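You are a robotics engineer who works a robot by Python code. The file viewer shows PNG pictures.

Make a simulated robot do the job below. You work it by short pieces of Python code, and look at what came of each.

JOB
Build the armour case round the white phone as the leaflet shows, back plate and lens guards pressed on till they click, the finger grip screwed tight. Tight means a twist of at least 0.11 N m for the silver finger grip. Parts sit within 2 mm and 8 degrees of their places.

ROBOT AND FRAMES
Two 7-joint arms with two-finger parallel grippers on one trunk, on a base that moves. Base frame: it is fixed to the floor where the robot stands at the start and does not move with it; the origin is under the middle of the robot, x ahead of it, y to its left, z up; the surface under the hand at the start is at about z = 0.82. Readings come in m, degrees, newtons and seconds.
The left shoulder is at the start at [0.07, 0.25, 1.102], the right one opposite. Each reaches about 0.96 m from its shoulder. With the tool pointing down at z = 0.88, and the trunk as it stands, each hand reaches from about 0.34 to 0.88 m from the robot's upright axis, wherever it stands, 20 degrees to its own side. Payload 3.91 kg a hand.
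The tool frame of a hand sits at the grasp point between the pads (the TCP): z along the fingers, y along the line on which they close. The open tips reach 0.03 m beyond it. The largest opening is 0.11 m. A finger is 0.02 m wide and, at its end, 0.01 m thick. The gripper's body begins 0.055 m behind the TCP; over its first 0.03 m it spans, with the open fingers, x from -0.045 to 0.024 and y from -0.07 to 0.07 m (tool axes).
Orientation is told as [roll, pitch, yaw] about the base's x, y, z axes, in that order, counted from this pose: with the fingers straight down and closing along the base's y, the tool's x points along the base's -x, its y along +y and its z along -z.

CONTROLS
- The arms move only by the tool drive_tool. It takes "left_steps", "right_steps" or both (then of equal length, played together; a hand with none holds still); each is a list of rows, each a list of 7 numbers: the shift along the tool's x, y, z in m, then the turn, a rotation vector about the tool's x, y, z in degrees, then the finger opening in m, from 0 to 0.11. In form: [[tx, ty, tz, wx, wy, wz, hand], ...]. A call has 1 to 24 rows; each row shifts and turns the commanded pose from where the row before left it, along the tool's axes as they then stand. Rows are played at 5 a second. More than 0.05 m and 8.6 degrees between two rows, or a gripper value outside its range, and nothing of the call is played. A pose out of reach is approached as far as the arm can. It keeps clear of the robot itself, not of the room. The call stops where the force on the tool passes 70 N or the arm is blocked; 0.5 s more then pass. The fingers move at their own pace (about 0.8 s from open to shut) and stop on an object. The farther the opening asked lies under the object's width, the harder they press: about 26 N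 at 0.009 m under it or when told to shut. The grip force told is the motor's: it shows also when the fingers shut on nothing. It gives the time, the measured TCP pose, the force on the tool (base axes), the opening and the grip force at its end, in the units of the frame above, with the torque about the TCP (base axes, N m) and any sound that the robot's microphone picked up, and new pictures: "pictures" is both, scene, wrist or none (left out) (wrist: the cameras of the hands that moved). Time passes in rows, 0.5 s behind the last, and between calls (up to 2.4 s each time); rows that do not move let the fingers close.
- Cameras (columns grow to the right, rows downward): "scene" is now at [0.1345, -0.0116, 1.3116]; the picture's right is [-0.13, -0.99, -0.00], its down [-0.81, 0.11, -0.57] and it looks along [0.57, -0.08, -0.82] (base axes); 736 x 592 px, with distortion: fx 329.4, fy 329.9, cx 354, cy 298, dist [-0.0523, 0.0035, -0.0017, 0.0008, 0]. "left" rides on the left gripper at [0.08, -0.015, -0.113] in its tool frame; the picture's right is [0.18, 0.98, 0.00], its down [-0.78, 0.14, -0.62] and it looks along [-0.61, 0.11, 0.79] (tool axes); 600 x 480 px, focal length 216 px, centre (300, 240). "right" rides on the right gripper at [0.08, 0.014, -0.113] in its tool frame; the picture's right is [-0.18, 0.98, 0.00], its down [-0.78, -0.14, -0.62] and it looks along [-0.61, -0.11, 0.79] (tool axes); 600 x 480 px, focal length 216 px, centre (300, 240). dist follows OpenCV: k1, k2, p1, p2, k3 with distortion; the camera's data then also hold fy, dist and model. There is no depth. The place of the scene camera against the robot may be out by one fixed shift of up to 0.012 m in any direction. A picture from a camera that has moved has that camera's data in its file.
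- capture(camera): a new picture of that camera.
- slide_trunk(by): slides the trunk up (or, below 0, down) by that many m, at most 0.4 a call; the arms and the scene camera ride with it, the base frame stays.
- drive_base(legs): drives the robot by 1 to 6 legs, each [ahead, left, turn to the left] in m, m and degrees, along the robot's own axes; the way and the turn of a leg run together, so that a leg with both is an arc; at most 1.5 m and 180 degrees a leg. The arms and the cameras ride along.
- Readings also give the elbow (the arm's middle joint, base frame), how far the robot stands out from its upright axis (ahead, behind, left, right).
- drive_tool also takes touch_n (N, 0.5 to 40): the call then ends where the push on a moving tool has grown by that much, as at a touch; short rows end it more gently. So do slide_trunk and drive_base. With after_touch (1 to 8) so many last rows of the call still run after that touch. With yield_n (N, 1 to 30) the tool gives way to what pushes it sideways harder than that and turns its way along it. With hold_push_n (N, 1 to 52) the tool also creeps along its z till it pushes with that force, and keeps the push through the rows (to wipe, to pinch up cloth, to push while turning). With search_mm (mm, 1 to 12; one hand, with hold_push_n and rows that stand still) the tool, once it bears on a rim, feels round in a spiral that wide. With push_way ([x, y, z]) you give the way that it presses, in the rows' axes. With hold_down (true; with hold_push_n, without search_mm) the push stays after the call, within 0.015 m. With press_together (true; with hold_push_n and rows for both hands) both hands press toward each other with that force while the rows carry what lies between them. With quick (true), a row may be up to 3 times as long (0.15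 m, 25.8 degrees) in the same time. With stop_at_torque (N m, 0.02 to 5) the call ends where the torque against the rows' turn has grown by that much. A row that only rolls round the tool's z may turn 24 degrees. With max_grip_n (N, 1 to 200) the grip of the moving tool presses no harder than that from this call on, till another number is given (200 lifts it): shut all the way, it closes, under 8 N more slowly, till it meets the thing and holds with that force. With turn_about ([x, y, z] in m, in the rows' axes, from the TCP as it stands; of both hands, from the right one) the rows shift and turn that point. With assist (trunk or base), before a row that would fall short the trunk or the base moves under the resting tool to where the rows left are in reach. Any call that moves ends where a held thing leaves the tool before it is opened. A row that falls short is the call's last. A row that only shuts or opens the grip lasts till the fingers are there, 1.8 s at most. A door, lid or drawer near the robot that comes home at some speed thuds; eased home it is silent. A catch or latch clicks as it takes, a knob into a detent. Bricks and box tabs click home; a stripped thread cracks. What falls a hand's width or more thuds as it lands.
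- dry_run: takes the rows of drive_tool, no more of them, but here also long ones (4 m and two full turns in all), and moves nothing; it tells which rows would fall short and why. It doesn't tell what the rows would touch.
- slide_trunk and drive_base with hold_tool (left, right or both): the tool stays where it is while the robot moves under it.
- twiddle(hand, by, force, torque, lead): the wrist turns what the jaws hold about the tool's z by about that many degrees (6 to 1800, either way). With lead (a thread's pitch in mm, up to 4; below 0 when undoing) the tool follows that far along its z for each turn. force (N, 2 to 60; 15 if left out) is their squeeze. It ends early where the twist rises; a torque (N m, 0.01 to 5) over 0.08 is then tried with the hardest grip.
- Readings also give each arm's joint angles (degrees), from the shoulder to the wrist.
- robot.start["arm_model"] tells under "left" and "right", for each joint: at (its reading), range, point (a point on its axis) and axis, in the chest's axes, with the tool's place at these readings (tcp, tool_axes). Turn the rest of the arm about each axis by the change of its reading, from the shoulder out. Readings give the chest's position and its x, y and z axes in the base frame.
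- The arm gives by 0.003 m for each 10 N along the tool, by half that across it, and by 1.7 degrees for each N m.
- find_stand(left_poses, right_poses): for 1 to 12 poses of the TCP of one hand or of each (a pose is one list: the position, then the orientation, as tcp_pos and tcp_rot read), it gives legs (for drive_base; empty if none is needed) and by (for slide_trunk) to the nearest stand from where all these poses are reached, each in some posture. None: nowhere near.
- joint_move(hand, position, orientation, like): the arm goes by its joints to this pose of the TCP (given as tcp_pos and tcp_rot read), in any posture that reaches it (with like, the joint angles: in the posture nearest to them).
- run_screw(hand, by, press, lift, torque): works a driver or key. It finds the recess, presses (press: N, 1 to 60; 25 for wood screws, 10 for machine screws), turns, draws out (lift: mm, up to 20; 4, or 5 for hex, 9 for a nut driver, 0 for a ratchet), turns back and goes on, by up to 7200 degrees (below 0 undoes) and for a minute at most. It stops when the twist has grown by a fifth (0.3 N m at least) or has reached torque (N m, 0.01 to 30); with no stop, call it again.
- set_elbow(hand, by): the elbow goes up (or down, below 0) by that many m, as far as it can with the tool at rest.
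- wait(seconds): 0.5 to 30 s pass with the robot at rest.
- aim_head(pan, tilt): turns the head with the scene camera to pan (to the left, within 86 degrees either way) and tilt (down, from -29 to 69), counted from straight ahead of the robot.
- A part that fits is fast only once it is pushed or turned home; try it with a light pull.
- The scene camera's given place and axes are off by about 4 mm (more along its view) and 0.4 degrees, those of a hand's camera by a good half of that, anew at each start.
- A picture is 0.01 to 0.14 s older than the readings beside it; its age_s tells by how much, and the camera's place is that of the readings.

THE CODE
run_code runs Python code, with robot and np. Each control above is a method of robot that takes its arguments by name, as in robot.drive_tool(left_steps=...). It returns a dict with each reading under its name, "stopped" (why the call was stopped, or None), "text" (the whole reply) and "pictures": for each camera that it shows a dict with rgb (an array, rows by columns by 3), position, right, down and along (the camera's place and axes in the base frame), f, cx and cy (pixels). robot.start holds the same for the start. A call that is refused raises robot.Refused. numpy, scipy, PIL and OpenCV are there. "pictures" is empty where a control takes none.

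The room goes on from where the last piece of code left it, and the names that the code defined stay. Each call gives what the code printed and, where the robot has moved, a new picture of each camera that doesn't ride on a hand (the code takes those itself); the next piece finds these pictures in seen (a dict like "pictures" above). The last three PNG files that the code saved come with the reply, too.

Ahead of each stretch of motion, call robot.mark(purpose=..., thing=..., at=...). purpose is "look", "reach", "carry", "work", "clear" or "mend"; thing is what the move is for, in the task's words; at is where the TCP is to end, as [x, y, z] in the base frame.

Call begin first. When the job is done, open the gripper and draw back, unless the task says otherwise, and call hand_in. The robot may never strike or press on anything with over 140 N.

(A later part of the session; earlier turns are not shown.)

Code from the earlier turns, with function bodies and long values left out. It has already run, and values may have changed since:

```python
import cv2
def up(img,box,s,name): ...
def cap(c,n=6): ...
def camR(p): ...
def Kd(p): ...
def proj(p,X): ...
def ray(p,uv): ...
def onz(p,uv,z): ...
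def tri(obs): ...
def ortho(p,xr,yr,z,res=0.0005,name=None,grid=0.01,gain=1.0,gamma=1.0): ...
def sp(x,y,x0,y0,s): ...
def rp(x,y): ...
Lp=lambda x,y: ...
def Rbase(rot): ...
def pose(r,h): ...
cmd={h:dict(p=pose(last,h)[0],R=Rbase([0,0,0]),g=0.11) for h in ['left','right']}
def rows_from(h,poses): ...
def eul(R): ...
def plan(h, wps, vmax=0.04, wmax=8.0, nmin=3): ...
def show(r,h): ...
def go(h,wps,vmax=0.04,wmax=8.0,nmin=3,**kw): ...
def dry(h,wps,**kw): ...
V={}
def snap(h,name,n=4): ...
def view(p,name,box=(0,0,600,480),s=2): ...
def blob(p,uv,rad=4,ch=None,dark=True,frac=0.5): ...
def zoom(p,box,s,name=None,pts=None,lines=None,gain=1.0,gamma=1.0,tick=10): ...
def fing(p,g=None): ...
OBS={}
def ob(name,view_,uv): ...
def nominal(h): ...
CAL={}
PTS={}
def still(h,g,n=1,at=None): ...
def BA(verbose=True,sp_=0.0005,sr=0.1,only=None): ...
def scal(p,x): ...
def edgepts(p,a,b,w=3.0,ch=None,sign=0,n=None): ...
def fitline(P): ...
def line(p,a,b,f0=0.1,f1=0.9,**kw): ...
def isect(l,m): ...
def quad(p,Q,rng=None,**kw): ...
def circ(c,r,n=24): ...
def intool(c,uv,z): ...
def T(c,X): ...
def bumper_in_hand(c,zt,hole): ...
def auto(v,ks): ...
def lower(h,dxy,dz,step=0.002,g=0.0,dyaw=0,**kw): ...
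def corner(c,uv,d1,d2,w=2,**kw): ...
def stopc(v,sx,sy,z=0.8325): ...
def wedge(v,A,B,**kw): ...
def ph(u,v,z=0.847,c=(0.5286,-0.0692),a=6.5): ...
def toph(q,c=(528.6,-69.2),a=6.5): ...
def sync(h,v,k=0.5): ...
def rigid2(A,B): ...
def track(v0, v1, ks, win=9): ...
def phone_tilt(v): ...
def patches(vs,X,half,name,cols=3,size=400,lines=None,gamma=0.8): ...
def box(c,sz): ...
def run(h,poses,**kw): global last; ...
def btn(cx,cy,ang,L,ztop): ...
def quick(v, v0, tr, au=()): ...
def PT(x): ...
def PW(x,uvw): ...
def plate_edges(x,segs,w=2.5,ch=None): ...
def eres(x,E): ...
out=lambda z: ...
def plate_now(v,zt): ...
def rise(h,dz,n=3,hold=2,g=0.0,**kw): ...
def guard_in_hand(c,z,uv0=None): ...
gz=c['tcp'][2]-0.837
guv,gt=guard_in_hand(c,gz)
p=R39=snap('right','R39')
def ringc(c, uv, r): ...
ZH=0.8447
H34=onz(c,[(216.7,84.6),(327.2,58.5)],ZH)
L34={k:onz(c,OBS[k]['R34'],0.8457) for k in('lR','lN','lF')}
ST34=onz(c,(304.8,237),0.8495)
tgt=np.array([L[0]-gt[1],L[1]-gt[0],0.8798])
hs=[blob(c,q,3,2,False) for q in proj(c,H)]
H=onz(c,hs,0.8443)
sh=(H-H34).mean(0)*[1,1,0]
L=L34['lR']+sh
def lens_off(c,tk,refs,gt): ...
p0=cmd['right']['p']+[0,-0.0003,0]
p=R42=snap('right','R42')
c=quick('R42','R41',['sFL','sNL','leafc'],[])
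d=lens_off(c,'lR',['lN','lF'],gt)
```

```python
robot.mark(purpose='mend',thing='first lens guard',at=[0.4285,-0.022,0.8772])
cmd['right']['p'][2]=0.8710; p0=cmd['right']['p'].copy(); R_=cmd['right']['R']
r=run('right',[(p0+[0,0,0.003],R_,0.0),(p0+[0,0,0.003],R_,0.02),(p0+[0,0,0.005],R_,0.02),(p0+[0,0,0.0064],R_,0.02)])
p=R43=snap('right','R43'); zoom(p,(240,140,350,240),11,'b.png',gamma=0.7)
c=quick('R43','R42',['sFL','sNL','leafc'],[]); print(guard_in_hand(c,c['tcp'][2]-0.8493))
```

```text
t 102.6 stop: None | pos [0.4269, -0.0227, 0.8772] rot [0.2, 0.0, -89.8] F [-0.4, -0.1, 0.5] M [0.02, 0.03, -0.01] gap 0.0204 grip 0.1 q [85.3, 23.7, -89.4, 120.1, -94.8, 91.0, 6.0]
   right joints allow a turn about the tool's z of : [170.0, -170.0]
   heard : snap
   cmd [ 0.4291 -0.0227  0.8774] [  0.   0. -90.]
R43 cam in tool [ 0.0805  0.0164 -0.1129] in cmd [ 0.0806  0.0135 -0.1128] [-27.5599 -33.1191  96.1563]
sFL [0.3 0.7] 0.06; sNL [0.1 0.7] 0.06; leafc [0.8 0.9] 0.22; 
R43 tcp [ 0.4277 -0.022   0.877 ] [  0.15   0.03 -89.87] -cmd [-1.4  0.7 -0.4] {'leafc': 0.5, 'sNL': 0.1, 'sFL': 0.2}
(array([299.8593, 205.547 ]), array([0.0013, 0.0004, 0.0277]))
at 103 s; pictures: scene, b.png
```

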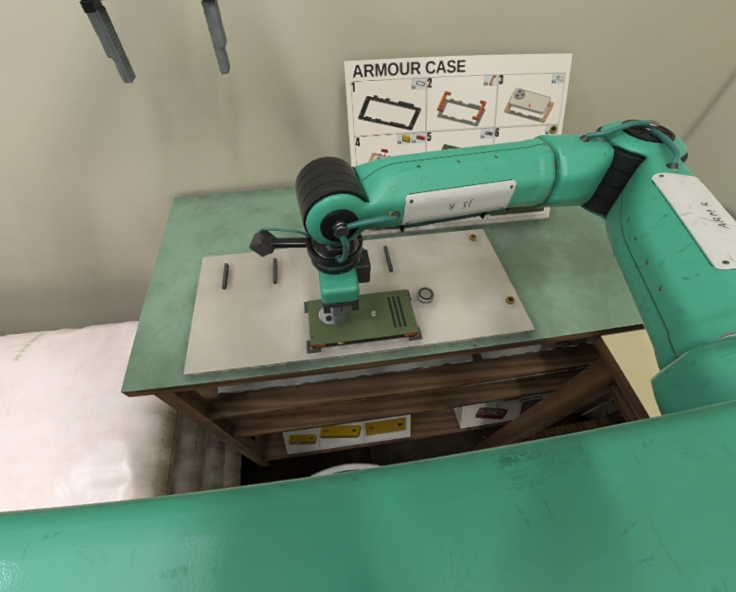

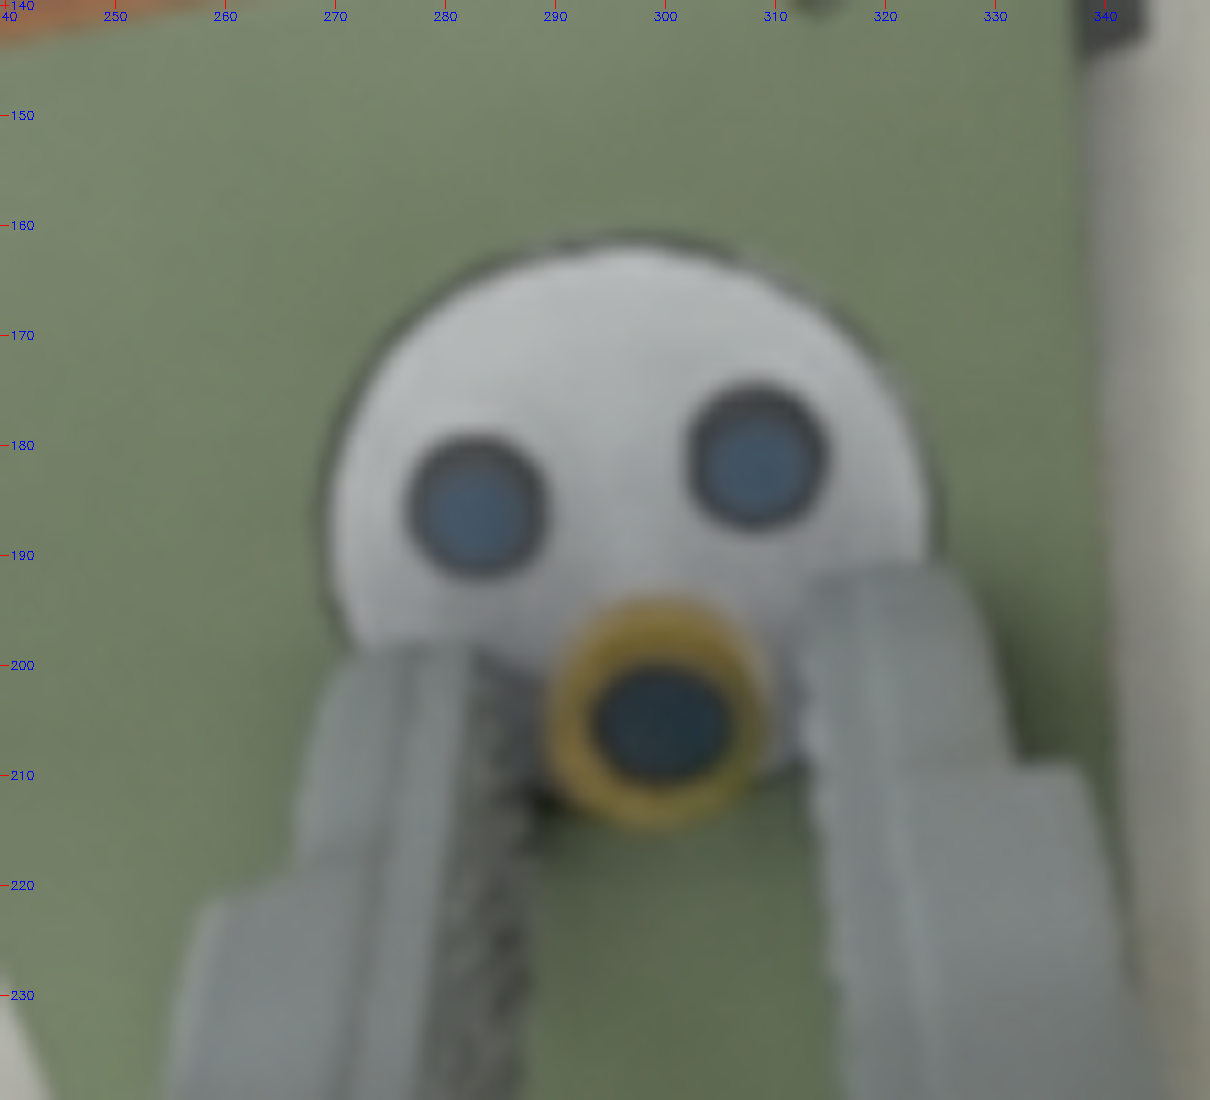

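```python
robot.mark(purpose='work',thing='first lens guard',at=[0.4285,-0.022,0.877])
p0=cmd['right']['p']+[0.0003,0,0]; R_=cmd['right']['R']
r=run('right',[(p0,R_,0.0)]+[(p0-[0,0,z],R_,0.0) for z in(0.002,0.004,0.005,0.005,0.005)])
p=R44=snap('right','R44'); c=quick('R44','R43',['sFL','sNL','leafc'],[])
r=rise('right',0.0068,3,2)
p=R45=snap('right','R45'); zoom(p,(240,140,350,240),11,'b.png',gamma=0.7); c=quick('R45','R44',['sFL','sNL','leafc'],[])
for v in('R44','R45'): print(v,[blob(V[v],q,9,0).round(2) for q in[(283,186),(308.5,181)]],blob(V[v],(299.5,205.5),8,0).round(2),OBS['sFL'][v].round(2),OBS['sNL'][v].round(2))
```

```text
t 104.2 stop: None | pos [0.4282, -0.023, 0.8768] rot [0.3, 0.2, -89.7] F [0.1, 0.8, 11.0] M [0.04, 0.02, 0.01] gap 0.0132 grip 26.3 q [85.1, 23.9, -89.5, 120.1, -95.1, 90.8, 5.8]
   left_mean force : [-0.01, -0.17, -0.31]
   right_mean force : [0.29, 0.4, 10.62]
   right joints allow a turn about the tool's z of : [170.0, -170.0]
   cmd [ 0.4294 -0.0227  0.8724] [  0.   0. -90.]
R44 cam in tool [ 0.0786  0.0149 -0.1112] in cmd [ 0.078   0.0127 -0.116 ] [-27.5317 -33.0772  96.2283]
sFL [0.6 1.4] 0.09; sNL [1.3 1.5] 0.06; leafc [0.2 0.4] 0.11; 
R44 tcp [ 0.4281 -0.0227  0.876 ] [  0.27   0.26 -89.81] -cmd [-1.3 -0.1  3.6] {'leafc': 0.5, 'sNL': 0.2, 'sFL': 0.2}
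t 105.3 stop: None | pos [0.4285, -0.0245, 0.8782] rot [0.1, 0.0, -89.8] F [-0.7, 1.0, 0.0] M [0.01, 0.0, 0.06] gap 0.0132 grip 25.8 q [85.4, 23.8, -89.3, 119.9, -94.6, 91.1, 5.8]
   left_mean force : [-0.23, -0.14, 0.16]
   right_mean force : [-0.74, -0.12, -0.01]
   right joints allow a turn about the tool's z of : [170.0, -170.0]
   heard : pop
   cmd [ 0.4294 -0.0227  0.8792] [  0.   0. -90.]
R45 cam in tool [ 0.0817  0.0148 -0.1128] in cmd [ 0.08    0.0134 -0.1118] [-27.6322 -33.2407  96.1509]
sFL [-0.7  2.6] 0.09; sNL [0.1 2.2] 0.04; leafc [-1.1  1.4] 0.24; 
R45 tcp [ 0.429  -0.0224  0.8782] [  0.07  -0.02 -89.87] -cmd [-0.3  0.2 -1. ] {'leafc': 0.3, 'sNL': 0.1, 'sFL': 0.3}
R44 [array([283.01, 186.22]), array([308.34, 181.86])] [299.39 206.07] [341.97 105.74] [195.9  135.77]
R45 [array([282.03, 185.06]), array([306.98, 180.82])] [299.39 206.07] [339.99 105.89] [195.81 135.46]
at 105 s; pictures: scene, b.png
```

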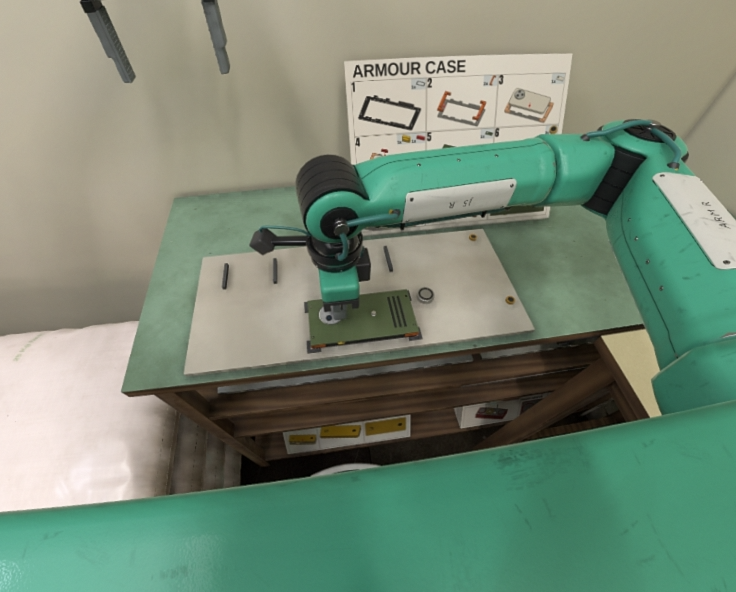

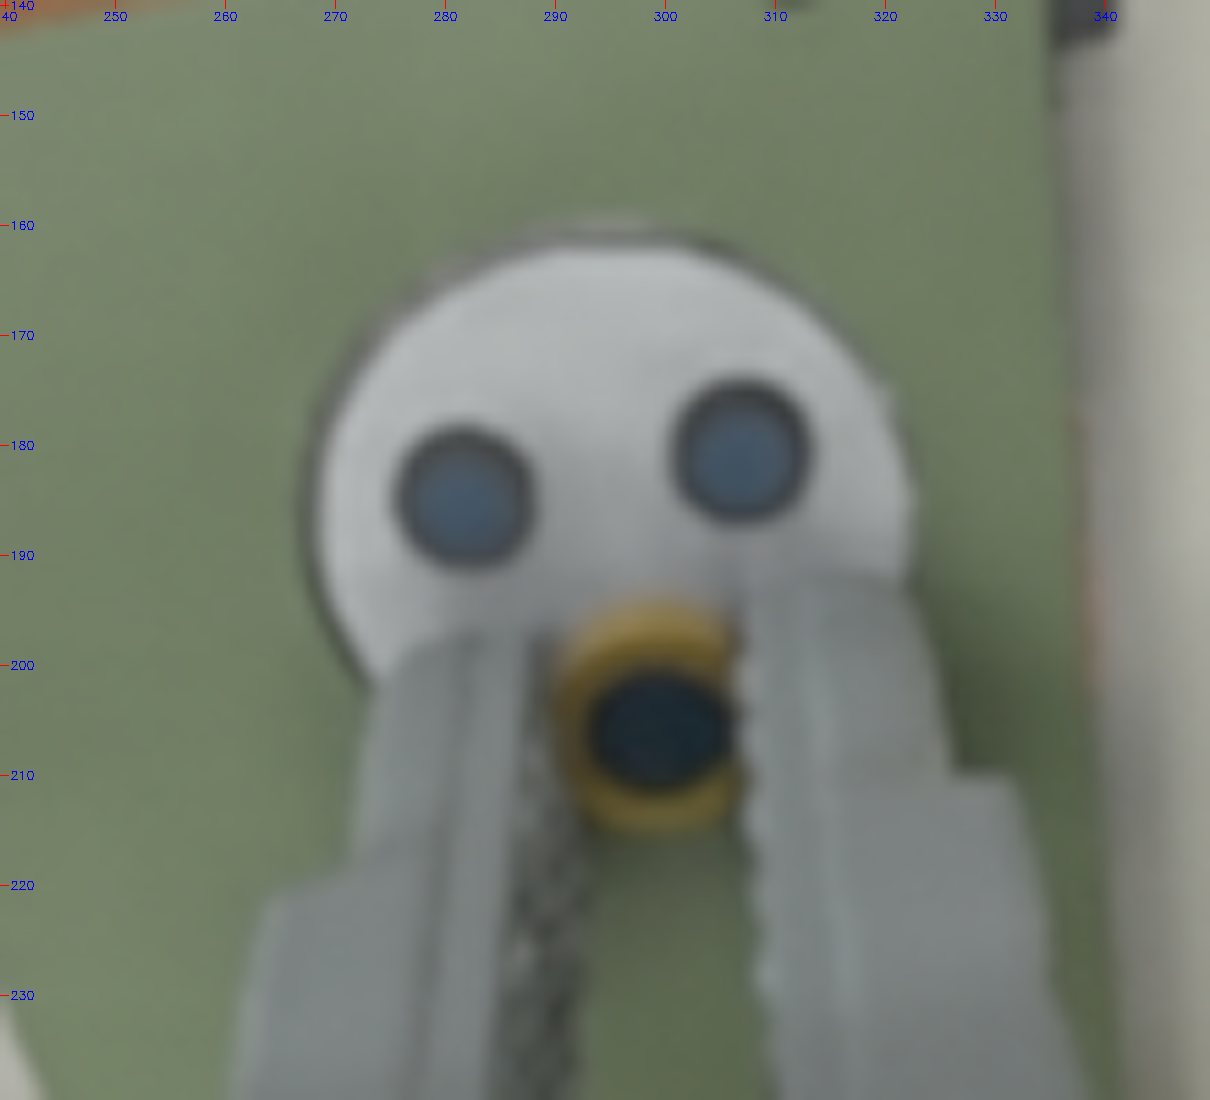

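```python
robot.mark(purpose='mend',thing='first lens guard',at=[0.4285,-0.0222,0.876])
p0=cmd['right']['p'].copy()
r=run('right',[(p0+[-0.0002,0,0.002],R_,0),(p0+[-0.0004,0,0.004],R_,0),(p0+[-0.0004,0,0.005],R_,0)])
p=R46=snap('right','R46'); c=quick('R46','R45',['sFL','sNL','leafc'],[])
gz=CAL['R44']['tcp'][2]-0.8493+0.0002; guv,gt=guard_in_hand(c,gz); print(guv,gt)
d=lens_off(CAL['R44'],'lR',['lN','lF'],gt)
d=lens_off(c,'lR',['lN','lF'],gt)
zoom(p,(240,140,350,240),11,'b.png',gamma=0.7)
```

```text
t 106.4 stop: None | pos [0.4285, -0.0224, 0.885] rot [0.1, 0.0, -89.8] F [-0.1, -0.3, -0.1] M [0.02, 0.0, -0.01] gap 0.0132 grip 26.6 q [85.8, 23.8, -88.8, 120.0, -94.0, 91.5, 5.9]
   right joints allow a turn about the tool's z of : [170.0, -170.0]
   cmd [ 0.429  -0.0227  0.8842] [  0.   0. -90.]
R46 cam in tool [ 0.0814  0.0153 -0.1121] in cmd [ 0.0818  0.0143 -0.1129] [-27.7064 -33.0943  96.0707]
sFL [ 0.3 -0.7] 0.06; sNL [-0.5  0.1] 0.07; leafc [ 1.3 -0.2] 0.24; 
R46 tcp [ 0.429  -0.0219  0.8842] [  0.09  -0.04 -89.85] -cmd [-0.   0.7 -0. ] {'leafc': 0.6, 'sNL': 0.2, 'sFL': 0.0}
[299.4075 206.1119] [0.0014 0.     0.0269]
refs [[0.5, -0.7, 0.0], [0.4, -0.7, 0.0]] target [ 0.4283 -0.0212  0.8457] guard bottom [ 0.4282 -0.0212  0.8436] need [0.06 0.01 2.09]
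refs [[0.6, -0.5, 0.0], [0.6, -0.5, 0.0]] target [ 0.4284 -0.021   0.8457] guard bottom [ 0.429  -0.0206  0.8518] need [-0.63 -0.43 -6.1 ]
at 106 s; pictures: scene, b.png
```

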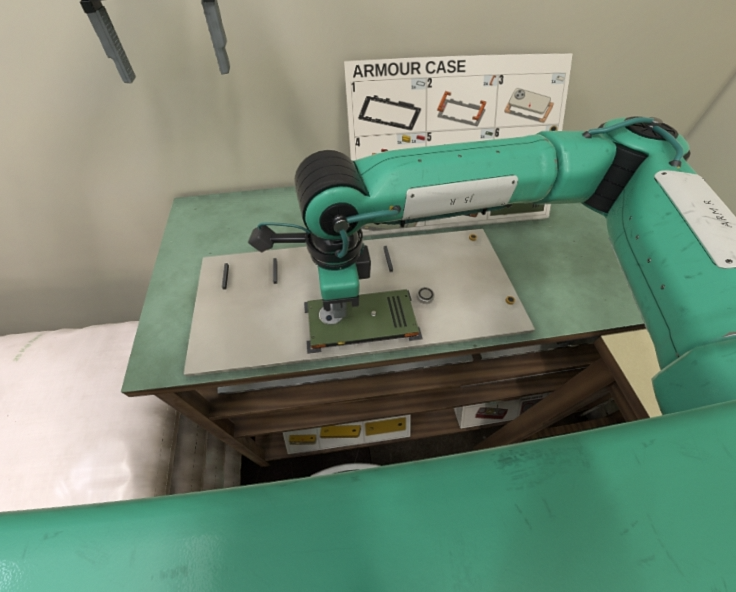

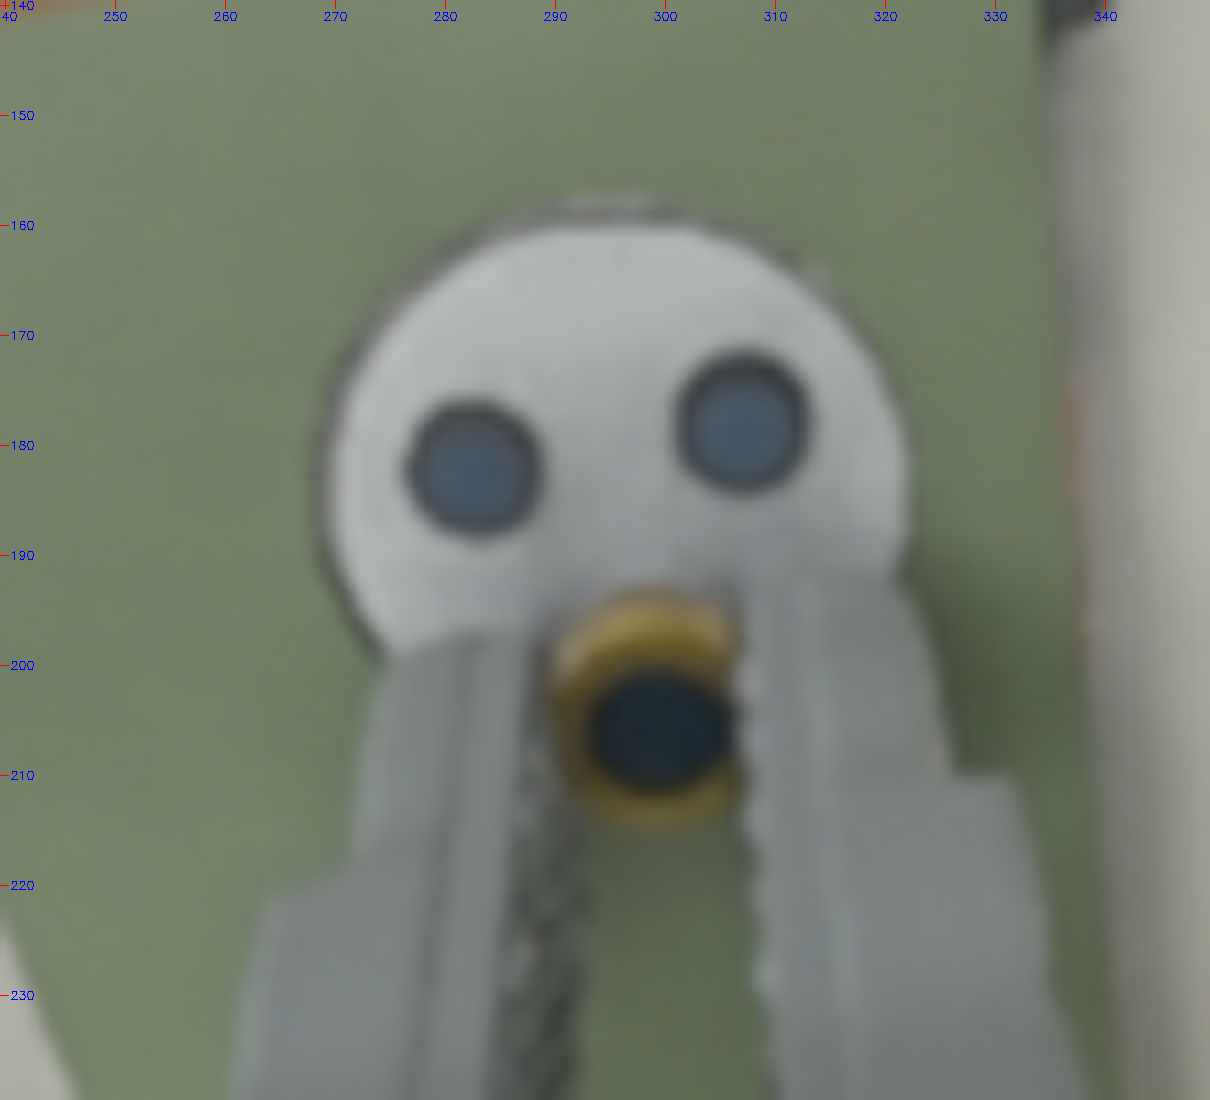

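```python
r=lower('right',(-0.0001,-0.0002),0.010,0.0012,touch_n=3)
p=R47=snap('right','R47'); c=quick('R47','R46',['sFL','sNL','leafc'],[]); d=lens_off(c,'lR',['lN','lF'],gt)
assert np.linalg.norm(d)<0.0012
p0=cmd['right']['p']+[d[0]*0.5,d[1]*0.5,0]
r=run('right',[(p0-[0,0,z],R_,0.0) for z in(0.0015,0.003,0.0045,0.006,0.0068,0.0068,0.0068,0.0068,0.0068)])
p=R48=snap('right','R48'); c=quick('R48','R47',['sFL','sNL','leafc'],[]); print(guard_in_hand(c,gz)); d=lens_off(c,'lR',['lN','lF'],gt)
zoom(p,(240,140,350,240),11,'b.png',gamma=0.7)
```

```text
t 109.0 stop: stopped in row 10 (right hand): the force on the tool changed by as much as was asked; the commanded pose now lies on the row's line, as far along as the tool got | pos [0.4275, -0.0229, 0.8763] rot [0.1, 0.0, -89.8] F [-1.0, -0.2, -1.7] M [0.01, -0.02, -0.02] gap 0.0132 grip 26.0 q [85.2, 23.8, -89.4, 120.1, -94.9, 91.0, 5.9]
   right joints allow a turn about the tool's z of : [170.0, -170.0]
   heard : snap
   stopped in row 10 (right hand) : the force on the tool changed by as much as was asked; the commanded pose now lies on the row's line, as far along as the tool got
   cmd [ 0.4289 -0.0229  0.8763] [  0.   0. -90.]
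R47 cam in tool [ 0.0805  0.0166 -0.1126] in cmd [ 0.0806  0.0147 -0.1126] [-27.7264 -33.0801  96.1546]
sFL [0.6 0.2] 0.05; sNL [1.2 0.2] 0.07; leafc [ 0.2 -0.1] 0.17; 
R47 tcp [ 0.4283 -0.0225  0.8763] [  0.11  -0.02 -89.84] -cmd [-0.6  0.4  0. ] {'leafc': 0.3, 'sNL': 0.2, 'sFL': 0.0}
refs [[0.5, -0.8, 0.0], [0.6, -0.7, 0.0]] target [ 0.4284 -0.0212  0.8457] guard bottom [ 0.4283 -0.0211  0.8439] need [ 0.03 -0.12  1.79]
t 110.9 stop: None | pos [0.4273, -0.0231, 0.8758] rot [0.1, 0.2, -89.7] F [-3.1, -0.3, 13.8] M [0.03, 0.12, 0.02] gap 0.0131 grip 25.8 q [85.0, 24.0, -89.4, 119.9, -95.0, 90.9, 5.5]
   left_mean force : [-0.22, -0.13, 0.36]
   right_mean force : [-3.34, 0.67, 14.09]
   right joints allow a turn about the tool's z of : [170.0, -170.0]
   cmd [ 0.4289 -0.0229  0.8695] [  0.   0. -90.]
R48 cam in tool [ 0.0814  0.016  -0.1125] in cmd [ 0.0809  0.0138 -0.1191] [-27.6303 -33.1329  96.1514]
sFL [-0.6 -0.2] 0.04; sNL [-0.7 -0.2] 0.05; leafc [-0.1 -0.1] 0.25; 
R48 tcp [ 0.4284 -0.0226  0.8756] [  0.09   0.19 -89.75] -cmd [-0.6  0.4  6.1] {'leafc': 0.2, 'sNL': 0.0, 'sFL': 0.1}
(array([299.3903, 206.153 ]), array([0.0013, 0.    , 0.0269]))
refs [[0.7, -0.5, 0.0], [0.7, -0.5, 0.0]] target [ 0.4285 -0.021   0.8457] guard bottom [ 0.4284 -0.0211  0.8432] need [0.07 0.07 2.45]
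at 111 s; pictures: scene, b.png
```

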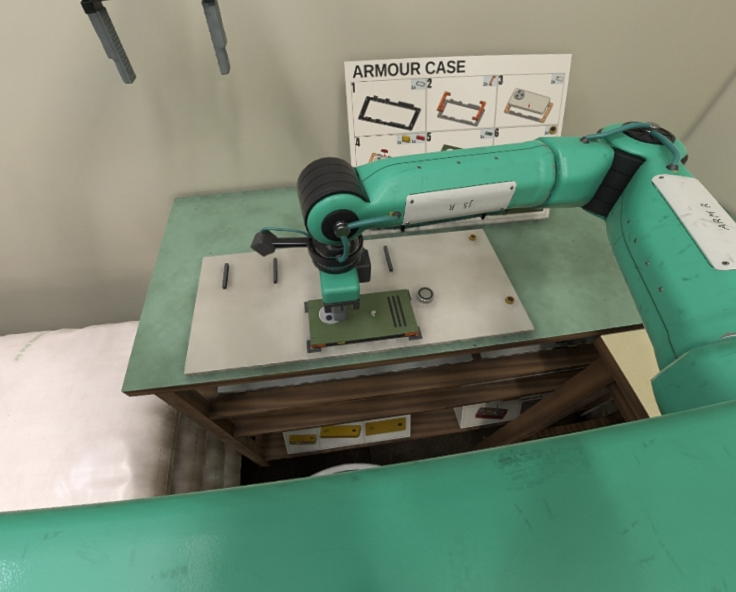

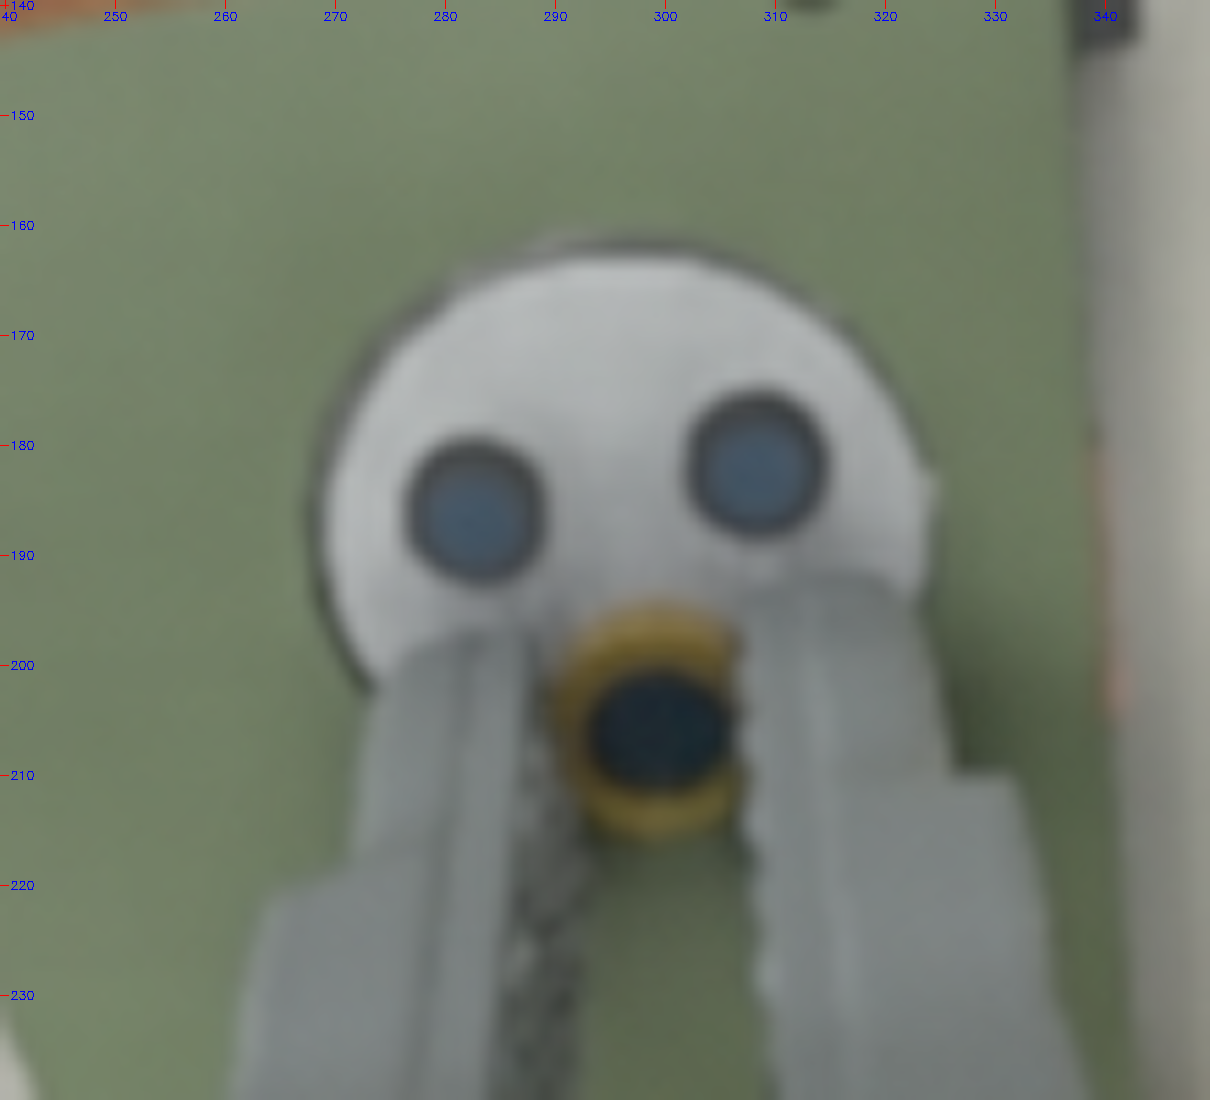

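```python
robot.mark(purpose='work',thing='first lens guard',at=[0.4285,-0.0225,0.8765])
p0=cmd['right']['p']+[-0.0003,0,0]
r=run('right',[(p0+[0,0,z],R_,0.0) for z in(0.003,0.0055,0.0066,0.007,0.007,0.007,0.007)])
```

```text
t 112.4 stop: None | pos [0.4278, -0.0234, 0.8752] rot [0.1, 0.1, -89.7] F [1.1, 1.6, -2.0] M [0.08, -0.01, -0.01] gap 0.0131 grip 25.8 q [85.1, 24.0, -89.3, 120.1, -94.9, 91.0, 5.9]
   left_mean force : [-0.19, 0.19, 0.27]
   right_mean force : [0.66, 1.6, -1.87]
   right joints allow a turn about the tool's z of : [170.0, -170.0]
   cmd [ 0.4286 -0.0229  0.8765] [  0.   0. -90.]
at 112 s; pictures: scene
```

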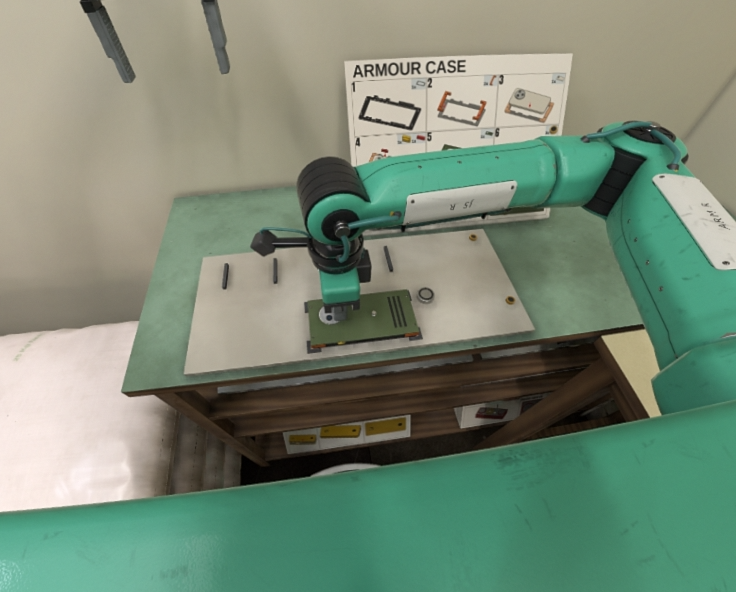

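```python
robot.mark(purpose='clear',thing='first lens guard',at=[0.4285,-0.0225,0.876])
p0=cmd['right']['p']+[0,0.0002,-0.0006]
r=run('right',[(p0,R_,0.0),(p0,R_,0.022)])
def tx(yaw): return Rbase([0,0,yaw])[:,0]
g=PTS['g3']; gp=np.r_[(g+0.003*tx(-30))[:2],0.8738]
robot.mark(purpose='reach',thing='second lens guard',at=[float(gp[0]),float(gp[1]),0.864])
w=[(p0+[0.002,-0.004,0.02],-88,0.024),((p0+gp)/2*[1,1,0]+[0,0,0.91],-60,0.028),(gp+[-0.004,0.006,0.017],-32,0.028),(gp,-30,0.028)]
r=go('right',w,vmax=0.038)
p=R49=snap('right','R49'); view(p,'a.png'); c=quick('R49','R48',[],[]); print(onz(c,blob(c,proj(c,g),8,0),0.837),g)
S4=snap('scene','S4'); up(S4['rgb'],(290,275,440,365),8,'c.png')
```

```text
t 113.1 stop: None | pos [0.4278, -0.023, 0.8754] rot [0.1, 0.1, -90.3] F [0.8, -0.3, 0.2] M [0.03, -0.03, 0.02] gap 0.022 grip 0.1 q [85.1, 23.8, -89.3, 120.0, -94.8, 91.1, 6.3]
   right joints allow a turn about the tool's z of : [170.0, -170.0]
   cmd [ 0.4286 -0.0227  0.8759] [  0.   0. -90.]
t 117.2 stop: None | pos [0.5709, -0.3043, 0.8744] rot [0.0, -0.4, -30.1] F [0.3, 1.2, 0.1] M [-0.01, -0.01, -0.01] gap 0.0279 grip 0.1 q [84.5, 56.0, -86.7, 105.3, -93.9, 89.4, -100.6]
   right joints allow a turn about the tool's z of : [270.0, -70.0]
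   cmd [ 0.5718 -0.3038  0.8738] [  0.   0. -30.]
R49 cam in tool [ 0.0787  0.0149 -0.1138] in cmd [ 0.08    0.0142 -0.1138] [-27.6328 -33.0236  96.1245]
R49 tcp [ 0.5716 -0.3043  0.8748] [  0.02  -0.38 -30.08] -cmd [-0.2 -0.4  1. ] {}
[ 0.5736 -0.3054  0.837 ] [ 0.5744 -0.3053  0.837 ]
at 117 s; pictures: scene, a.png, c.png
```

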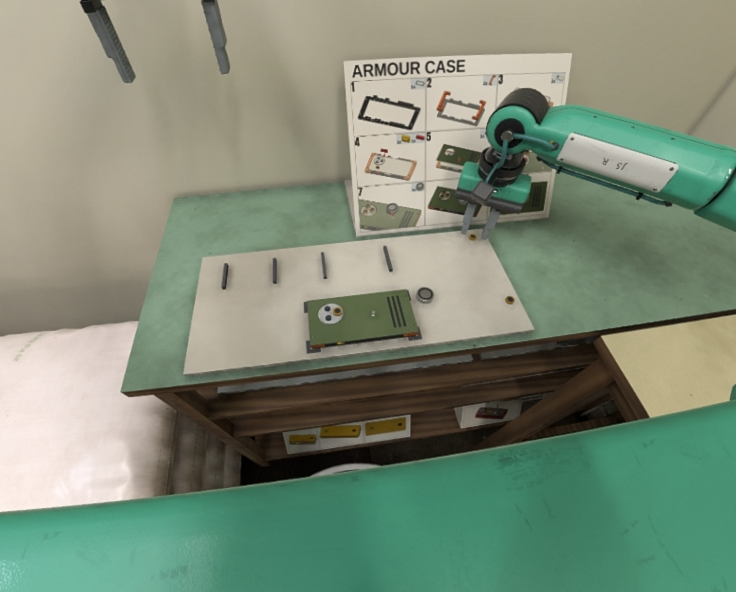

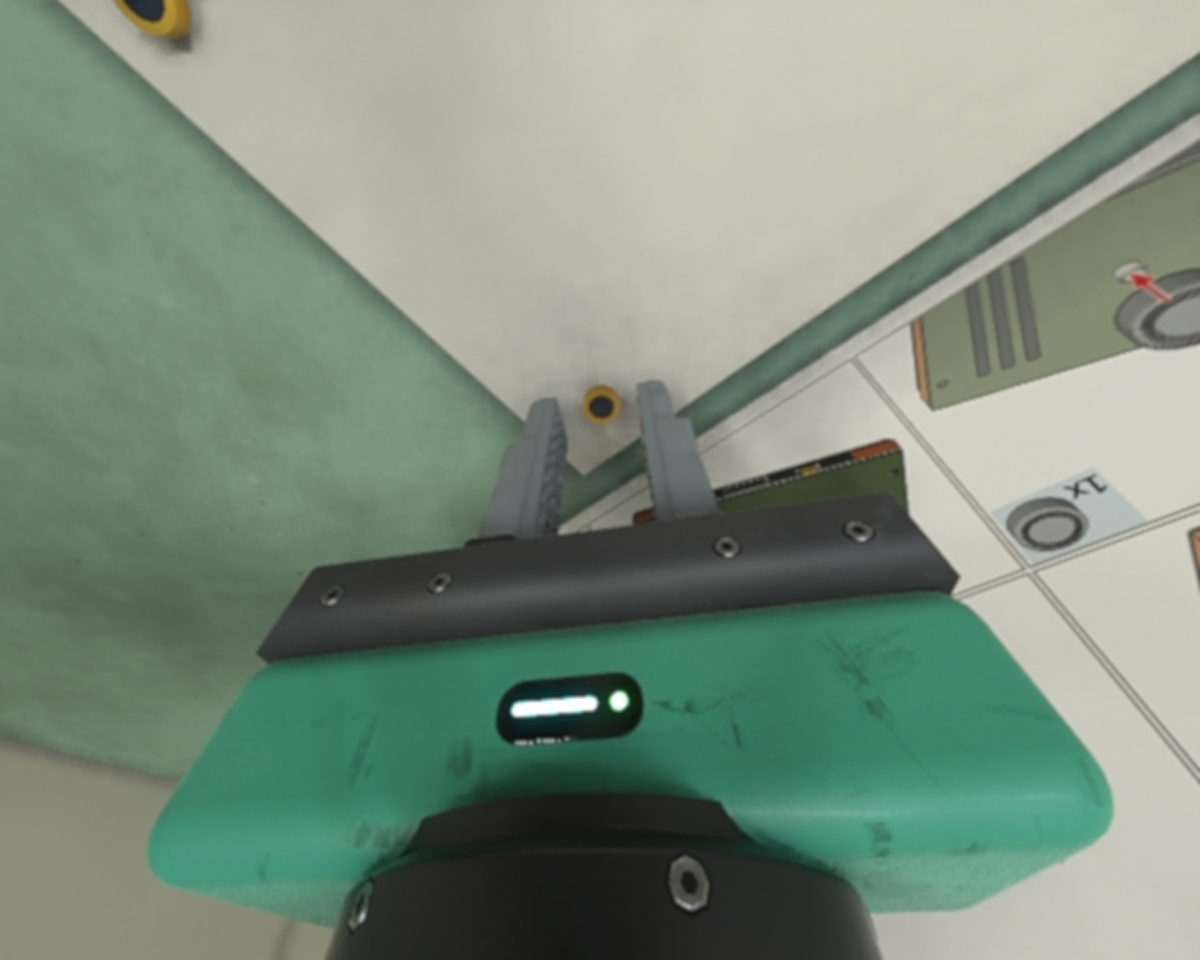

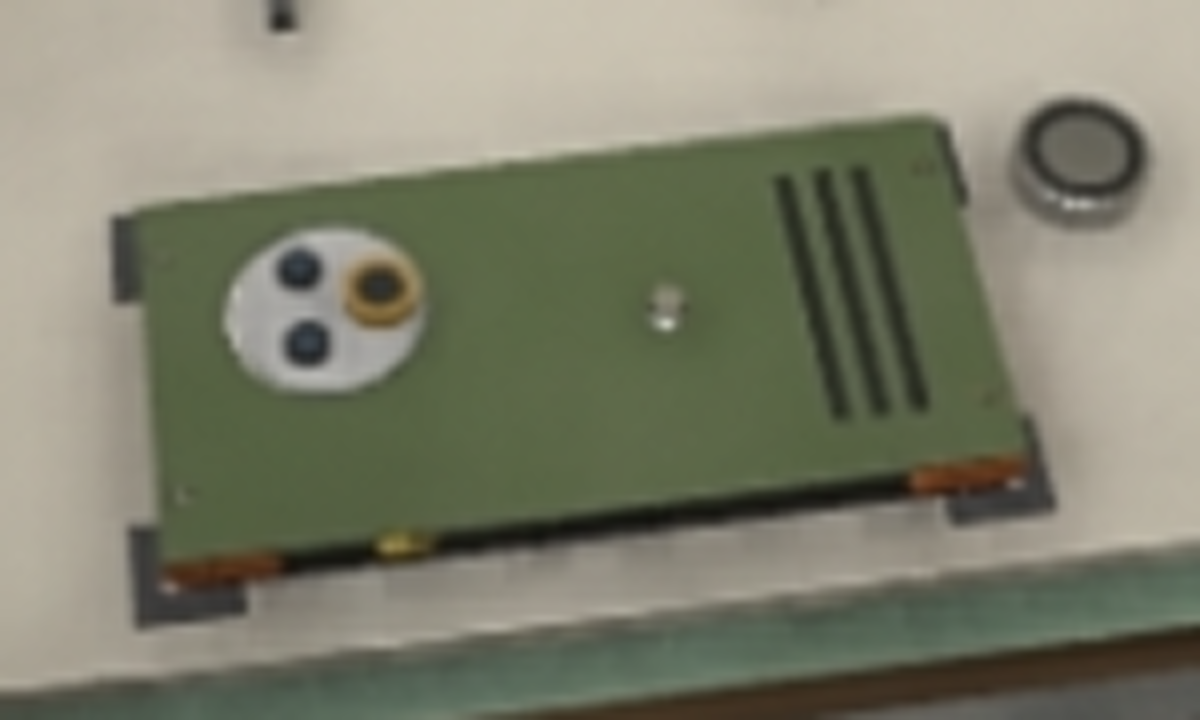

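```python
g=np.array([0.574,-0.3053,0.837]); gp=np.r_[(g+0.003*tx(-30))[:2],0.8640]
ps=plan('right',[(gp+[0.0003,0,0],-30,0.024)],vmax=0.005)
r=run('right',ps+still('right',0.0,1,ps[-1]),max_grip_n=26)
p=R50=snap('right','R50'); c=quick('R50','R49',[],[])
gz=c['tcp'][2]-0.837; guv,gt=guard_in_hand(c,gz,(300,210)); print(guv,gt,T(c,gt))
assert 0.012<r['right_finger_gap']<0.017
L=L34['lN']+[0.0006,-0.0005,0]; tgt=np.r_[(L-Rbase([0,0,-30])@gt)[:2],0.8540+gz]
robot.mark(purpose='carry',thing='second lens guard',at=[float(tgt[0]),float(tgt[1]),0.8765])
p0=cmd['right']['p']
r=go('right',[(p0+[-0.003,0.004,0.022],-30,0),((p0+tgt)/2*[1,1,0]+[0,0,0.91],-30,0),(tgt+[0.002,-0.004,0.014],-30,0),(tgt,-30,0)],vmax=0.038)
p=R51=snap('right','R51'); view(p,'a.png'); zoom(p,(240,160,350,250),11,'b.png',gamma=0.7)
```

```text
t 118.6 stop: None | pos [0.5701, -0.3033, 0.8654] rot [0.1, -0.2, -30.1] F [-1.7, -0.9, 0.1] M [0.0, 0.04, -0.01] gap 0.013 grip 25.8 q [83.5, 55.9, -87.0, 105.3, -94.5, 88.5, -100.5]
   right joints allow a turn about the tool's z of : [270.0, -70.0]
   cmd [ 0.5717 -0.3038  0.864 ] [  0.   0. -30.]
R50 cam in tool [ 0.0799  0.0164 -0.112 ] in cmd [ 0.0819  0.016  -0.1131] [-27.6268 -33.2382  96.0909]
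R50 tcp [ 0.5707 -0.3025  0.865 ] [  0.05  -0.24 -30.1 ] -cmd [-1.   1.3  1. ] {}
[300.1638 208.958 ] [-0.0017  0.      0.028 ] [ 0.5723 -0.3034  0.837 ]
t 122.3 stop: None | pos [0.4183, -0.0031, 0.8816] rot [0.0, -0.2, -30.1] F [-0.1, -0.4, -0.7] M [0.01, 0.0, -0.03] gap 0.013 grip 26.2 q [85.8, 20.6, -89.2, 119.4, -94.1, 91.5, -51.1]
   right joints allow a turn about the tool's z of : [220.0, -120.0]
   cmd [ 0.4178 -0.0042  0.882 ] [  0.   0. -30.]
R51 cam in tool [ 0.0793  0.0161 -0.1131] in cmd [ 0.0798  0.0174 -0.1124] [-27.6029 -33.2357  96.1857]
at 122 s; pictures: scene, a.png, b.png
```

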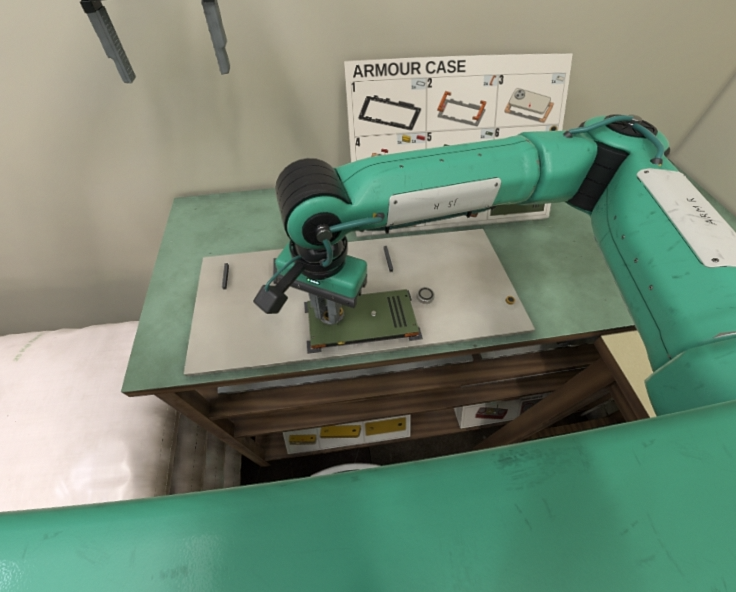

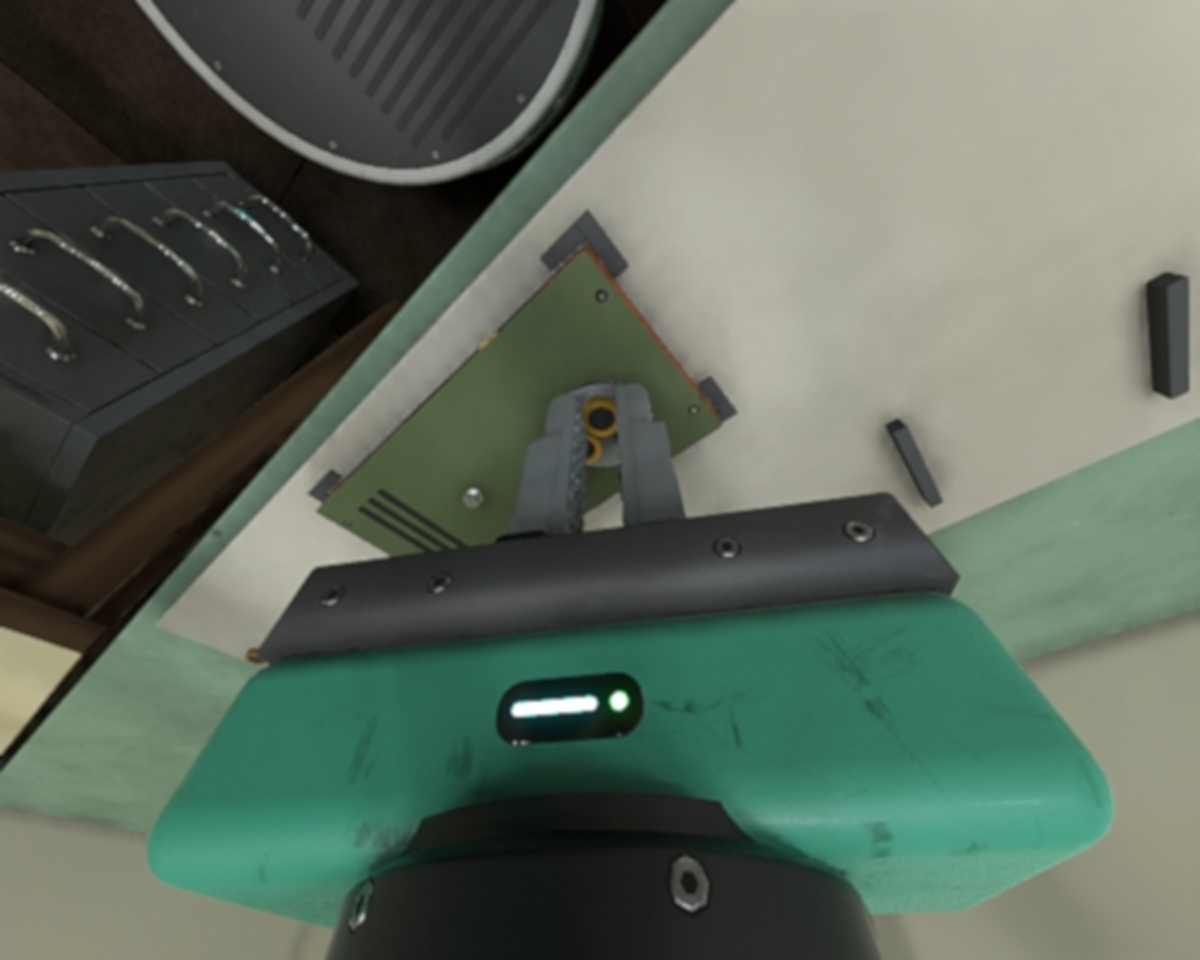

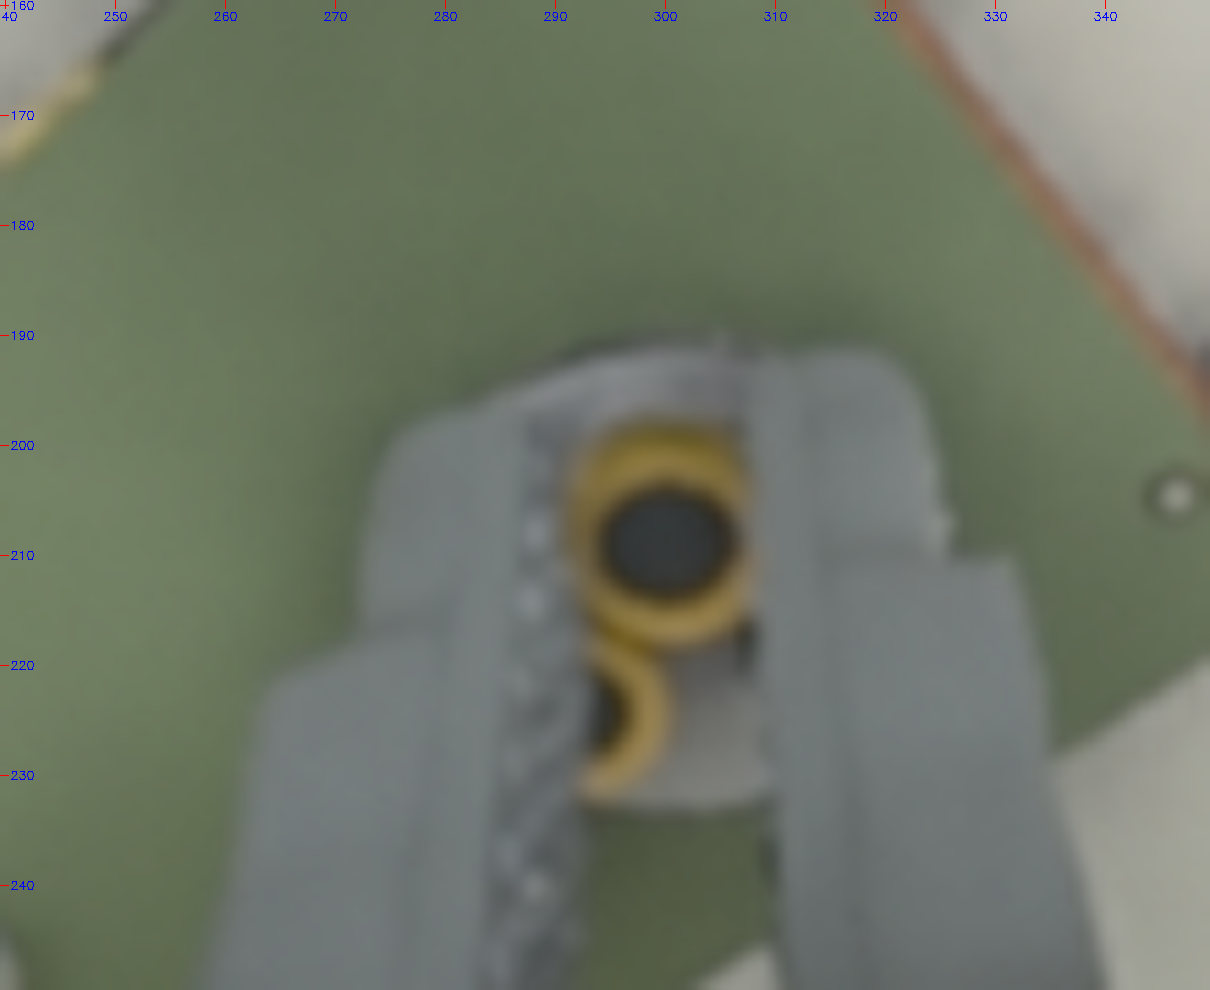

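```python
ob('sNL','R51',corner(R51,Lp(587,209),Lp(541,258),Lp(629,265))); ob('sFL','R51',corner(R51,Lp(738,411),Lp(711,375),Lp(724,420))); ob('sNR','R51',Lp(308,493))
c=quick('R51','R50',[],[])
def pin_off(c,tk,gt):
    H=onz(c,[blob(c,q,3,2,False) for q in proj(c,H34+[0.0005,-0.0005,-0.0004])],0.8443); sh=(H-H34).mean(0)*[1,1,0]; L=(L34[tk] if isinstance(tk,str) else tk)+sh; G=T(c,gt+[0,0,0.0055])
    print('pins',((H-H34)*1000).round(1).tolist(),'target',L,'bottom',G,'need',((L-G)*1000).round(2)); return (L-G)[:2]
gz=0.0284; guv,gt=guard_in_hand(c,gz,(300,210)); print(gt)
d=pin_off(c,'lN',gt)
rot=(Rbase([0,0,-30])@gt-Rbase([0,0,-38])@gt)[:2]
r=lower('right',tuple(d*0.65+rot+[0.0002,0]),0.007,0.001,dyaw=-8,touch_n=3)
p=R52=snap('right','R52'); zoom(p,(240,160,350,250),11,'b.png',gamma=0.7)
c=quick('R52','R51',['sFL','sNL','sNR'],[]); print(guard_in_hand(c,gz,guv)); d=pin_off(c,'lN',gt)
```

```text
R51 tcp [ 0.4189 -0.0029  0.8815] [ -0.02  -0.22 -30.1 ] -cmd [ 1.1  1.3 -0.5] {'sNR': 0.2, 'sNL': 0.3, 'sFL': 0.1}
[-0.0019 -0.      0.0284]
pins [[1.1, 0.0, -0.4], [1.0, -0.1, -0.4]] target [ 0.4198 -0.0046  0.8457] bottom [ 0.4206 -0.0039  0.8476] need [-0.84 -0.64 -1.94]
t 124.3 stop: stopped in row 8 (right hand): the force on the tool changed by as much as was asked; the commanded pose now lies on the row's line, as far along as the tool got | pos [0.4183, -0.0024, 0.8778] rot [-0.2, -0.2, -38.0] F [0.0, 0.3, -1.6] M [0.03, 0.0, 0.02] gap 0.013 grip 25.9 q [85.2, 20.4, -89.3, 119.5, -94.6, 91.5, -43.0]
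   right joints allow a turn about the tool's z of : [220.0, -120.0]
   heard : snap
   stopped in row 8 (right hand) : the force on the tool changed by as much as was asked; the commanded pose now lies on the row's line, as far along as the tool got
   cmd [ 0.4176 -0.0044  0.8778] [  0.   0. -38.]
R52 cam in tool [ 0.081   0.0129 -0.1139] in cmd [ 0.0821  0.0152 -0.1136] [-27.5704 -33.0576  96.1225]
sFL [-0.6  0.8] 0.07; sNL [-0.9  0.8] 0.1; sNR [-0.9  1.2] 0.08; 
R52 tcp [ 0.4175 -0.0021  0.8776] [ -0.12  -0.13 -37.97] -cmd [-0.1  2.3 -0.2] {'sNR': 0.6, 'sNL': 0.2, 'sFL': 0.2}
(array([300.2444, 208.9231]), array([-0.0019,  0.0001,  0.0284]))
pins [[0.9, 0.1, -0.4], [0.9, 0.1, -0.4]] target [ 0.4197 -0.0044  0.8457] bottom [ 0.419  -0.0034  0.8437] need [ 0.66 -0.99  1.95]
at 124 s; pictures: scene, b.png
```

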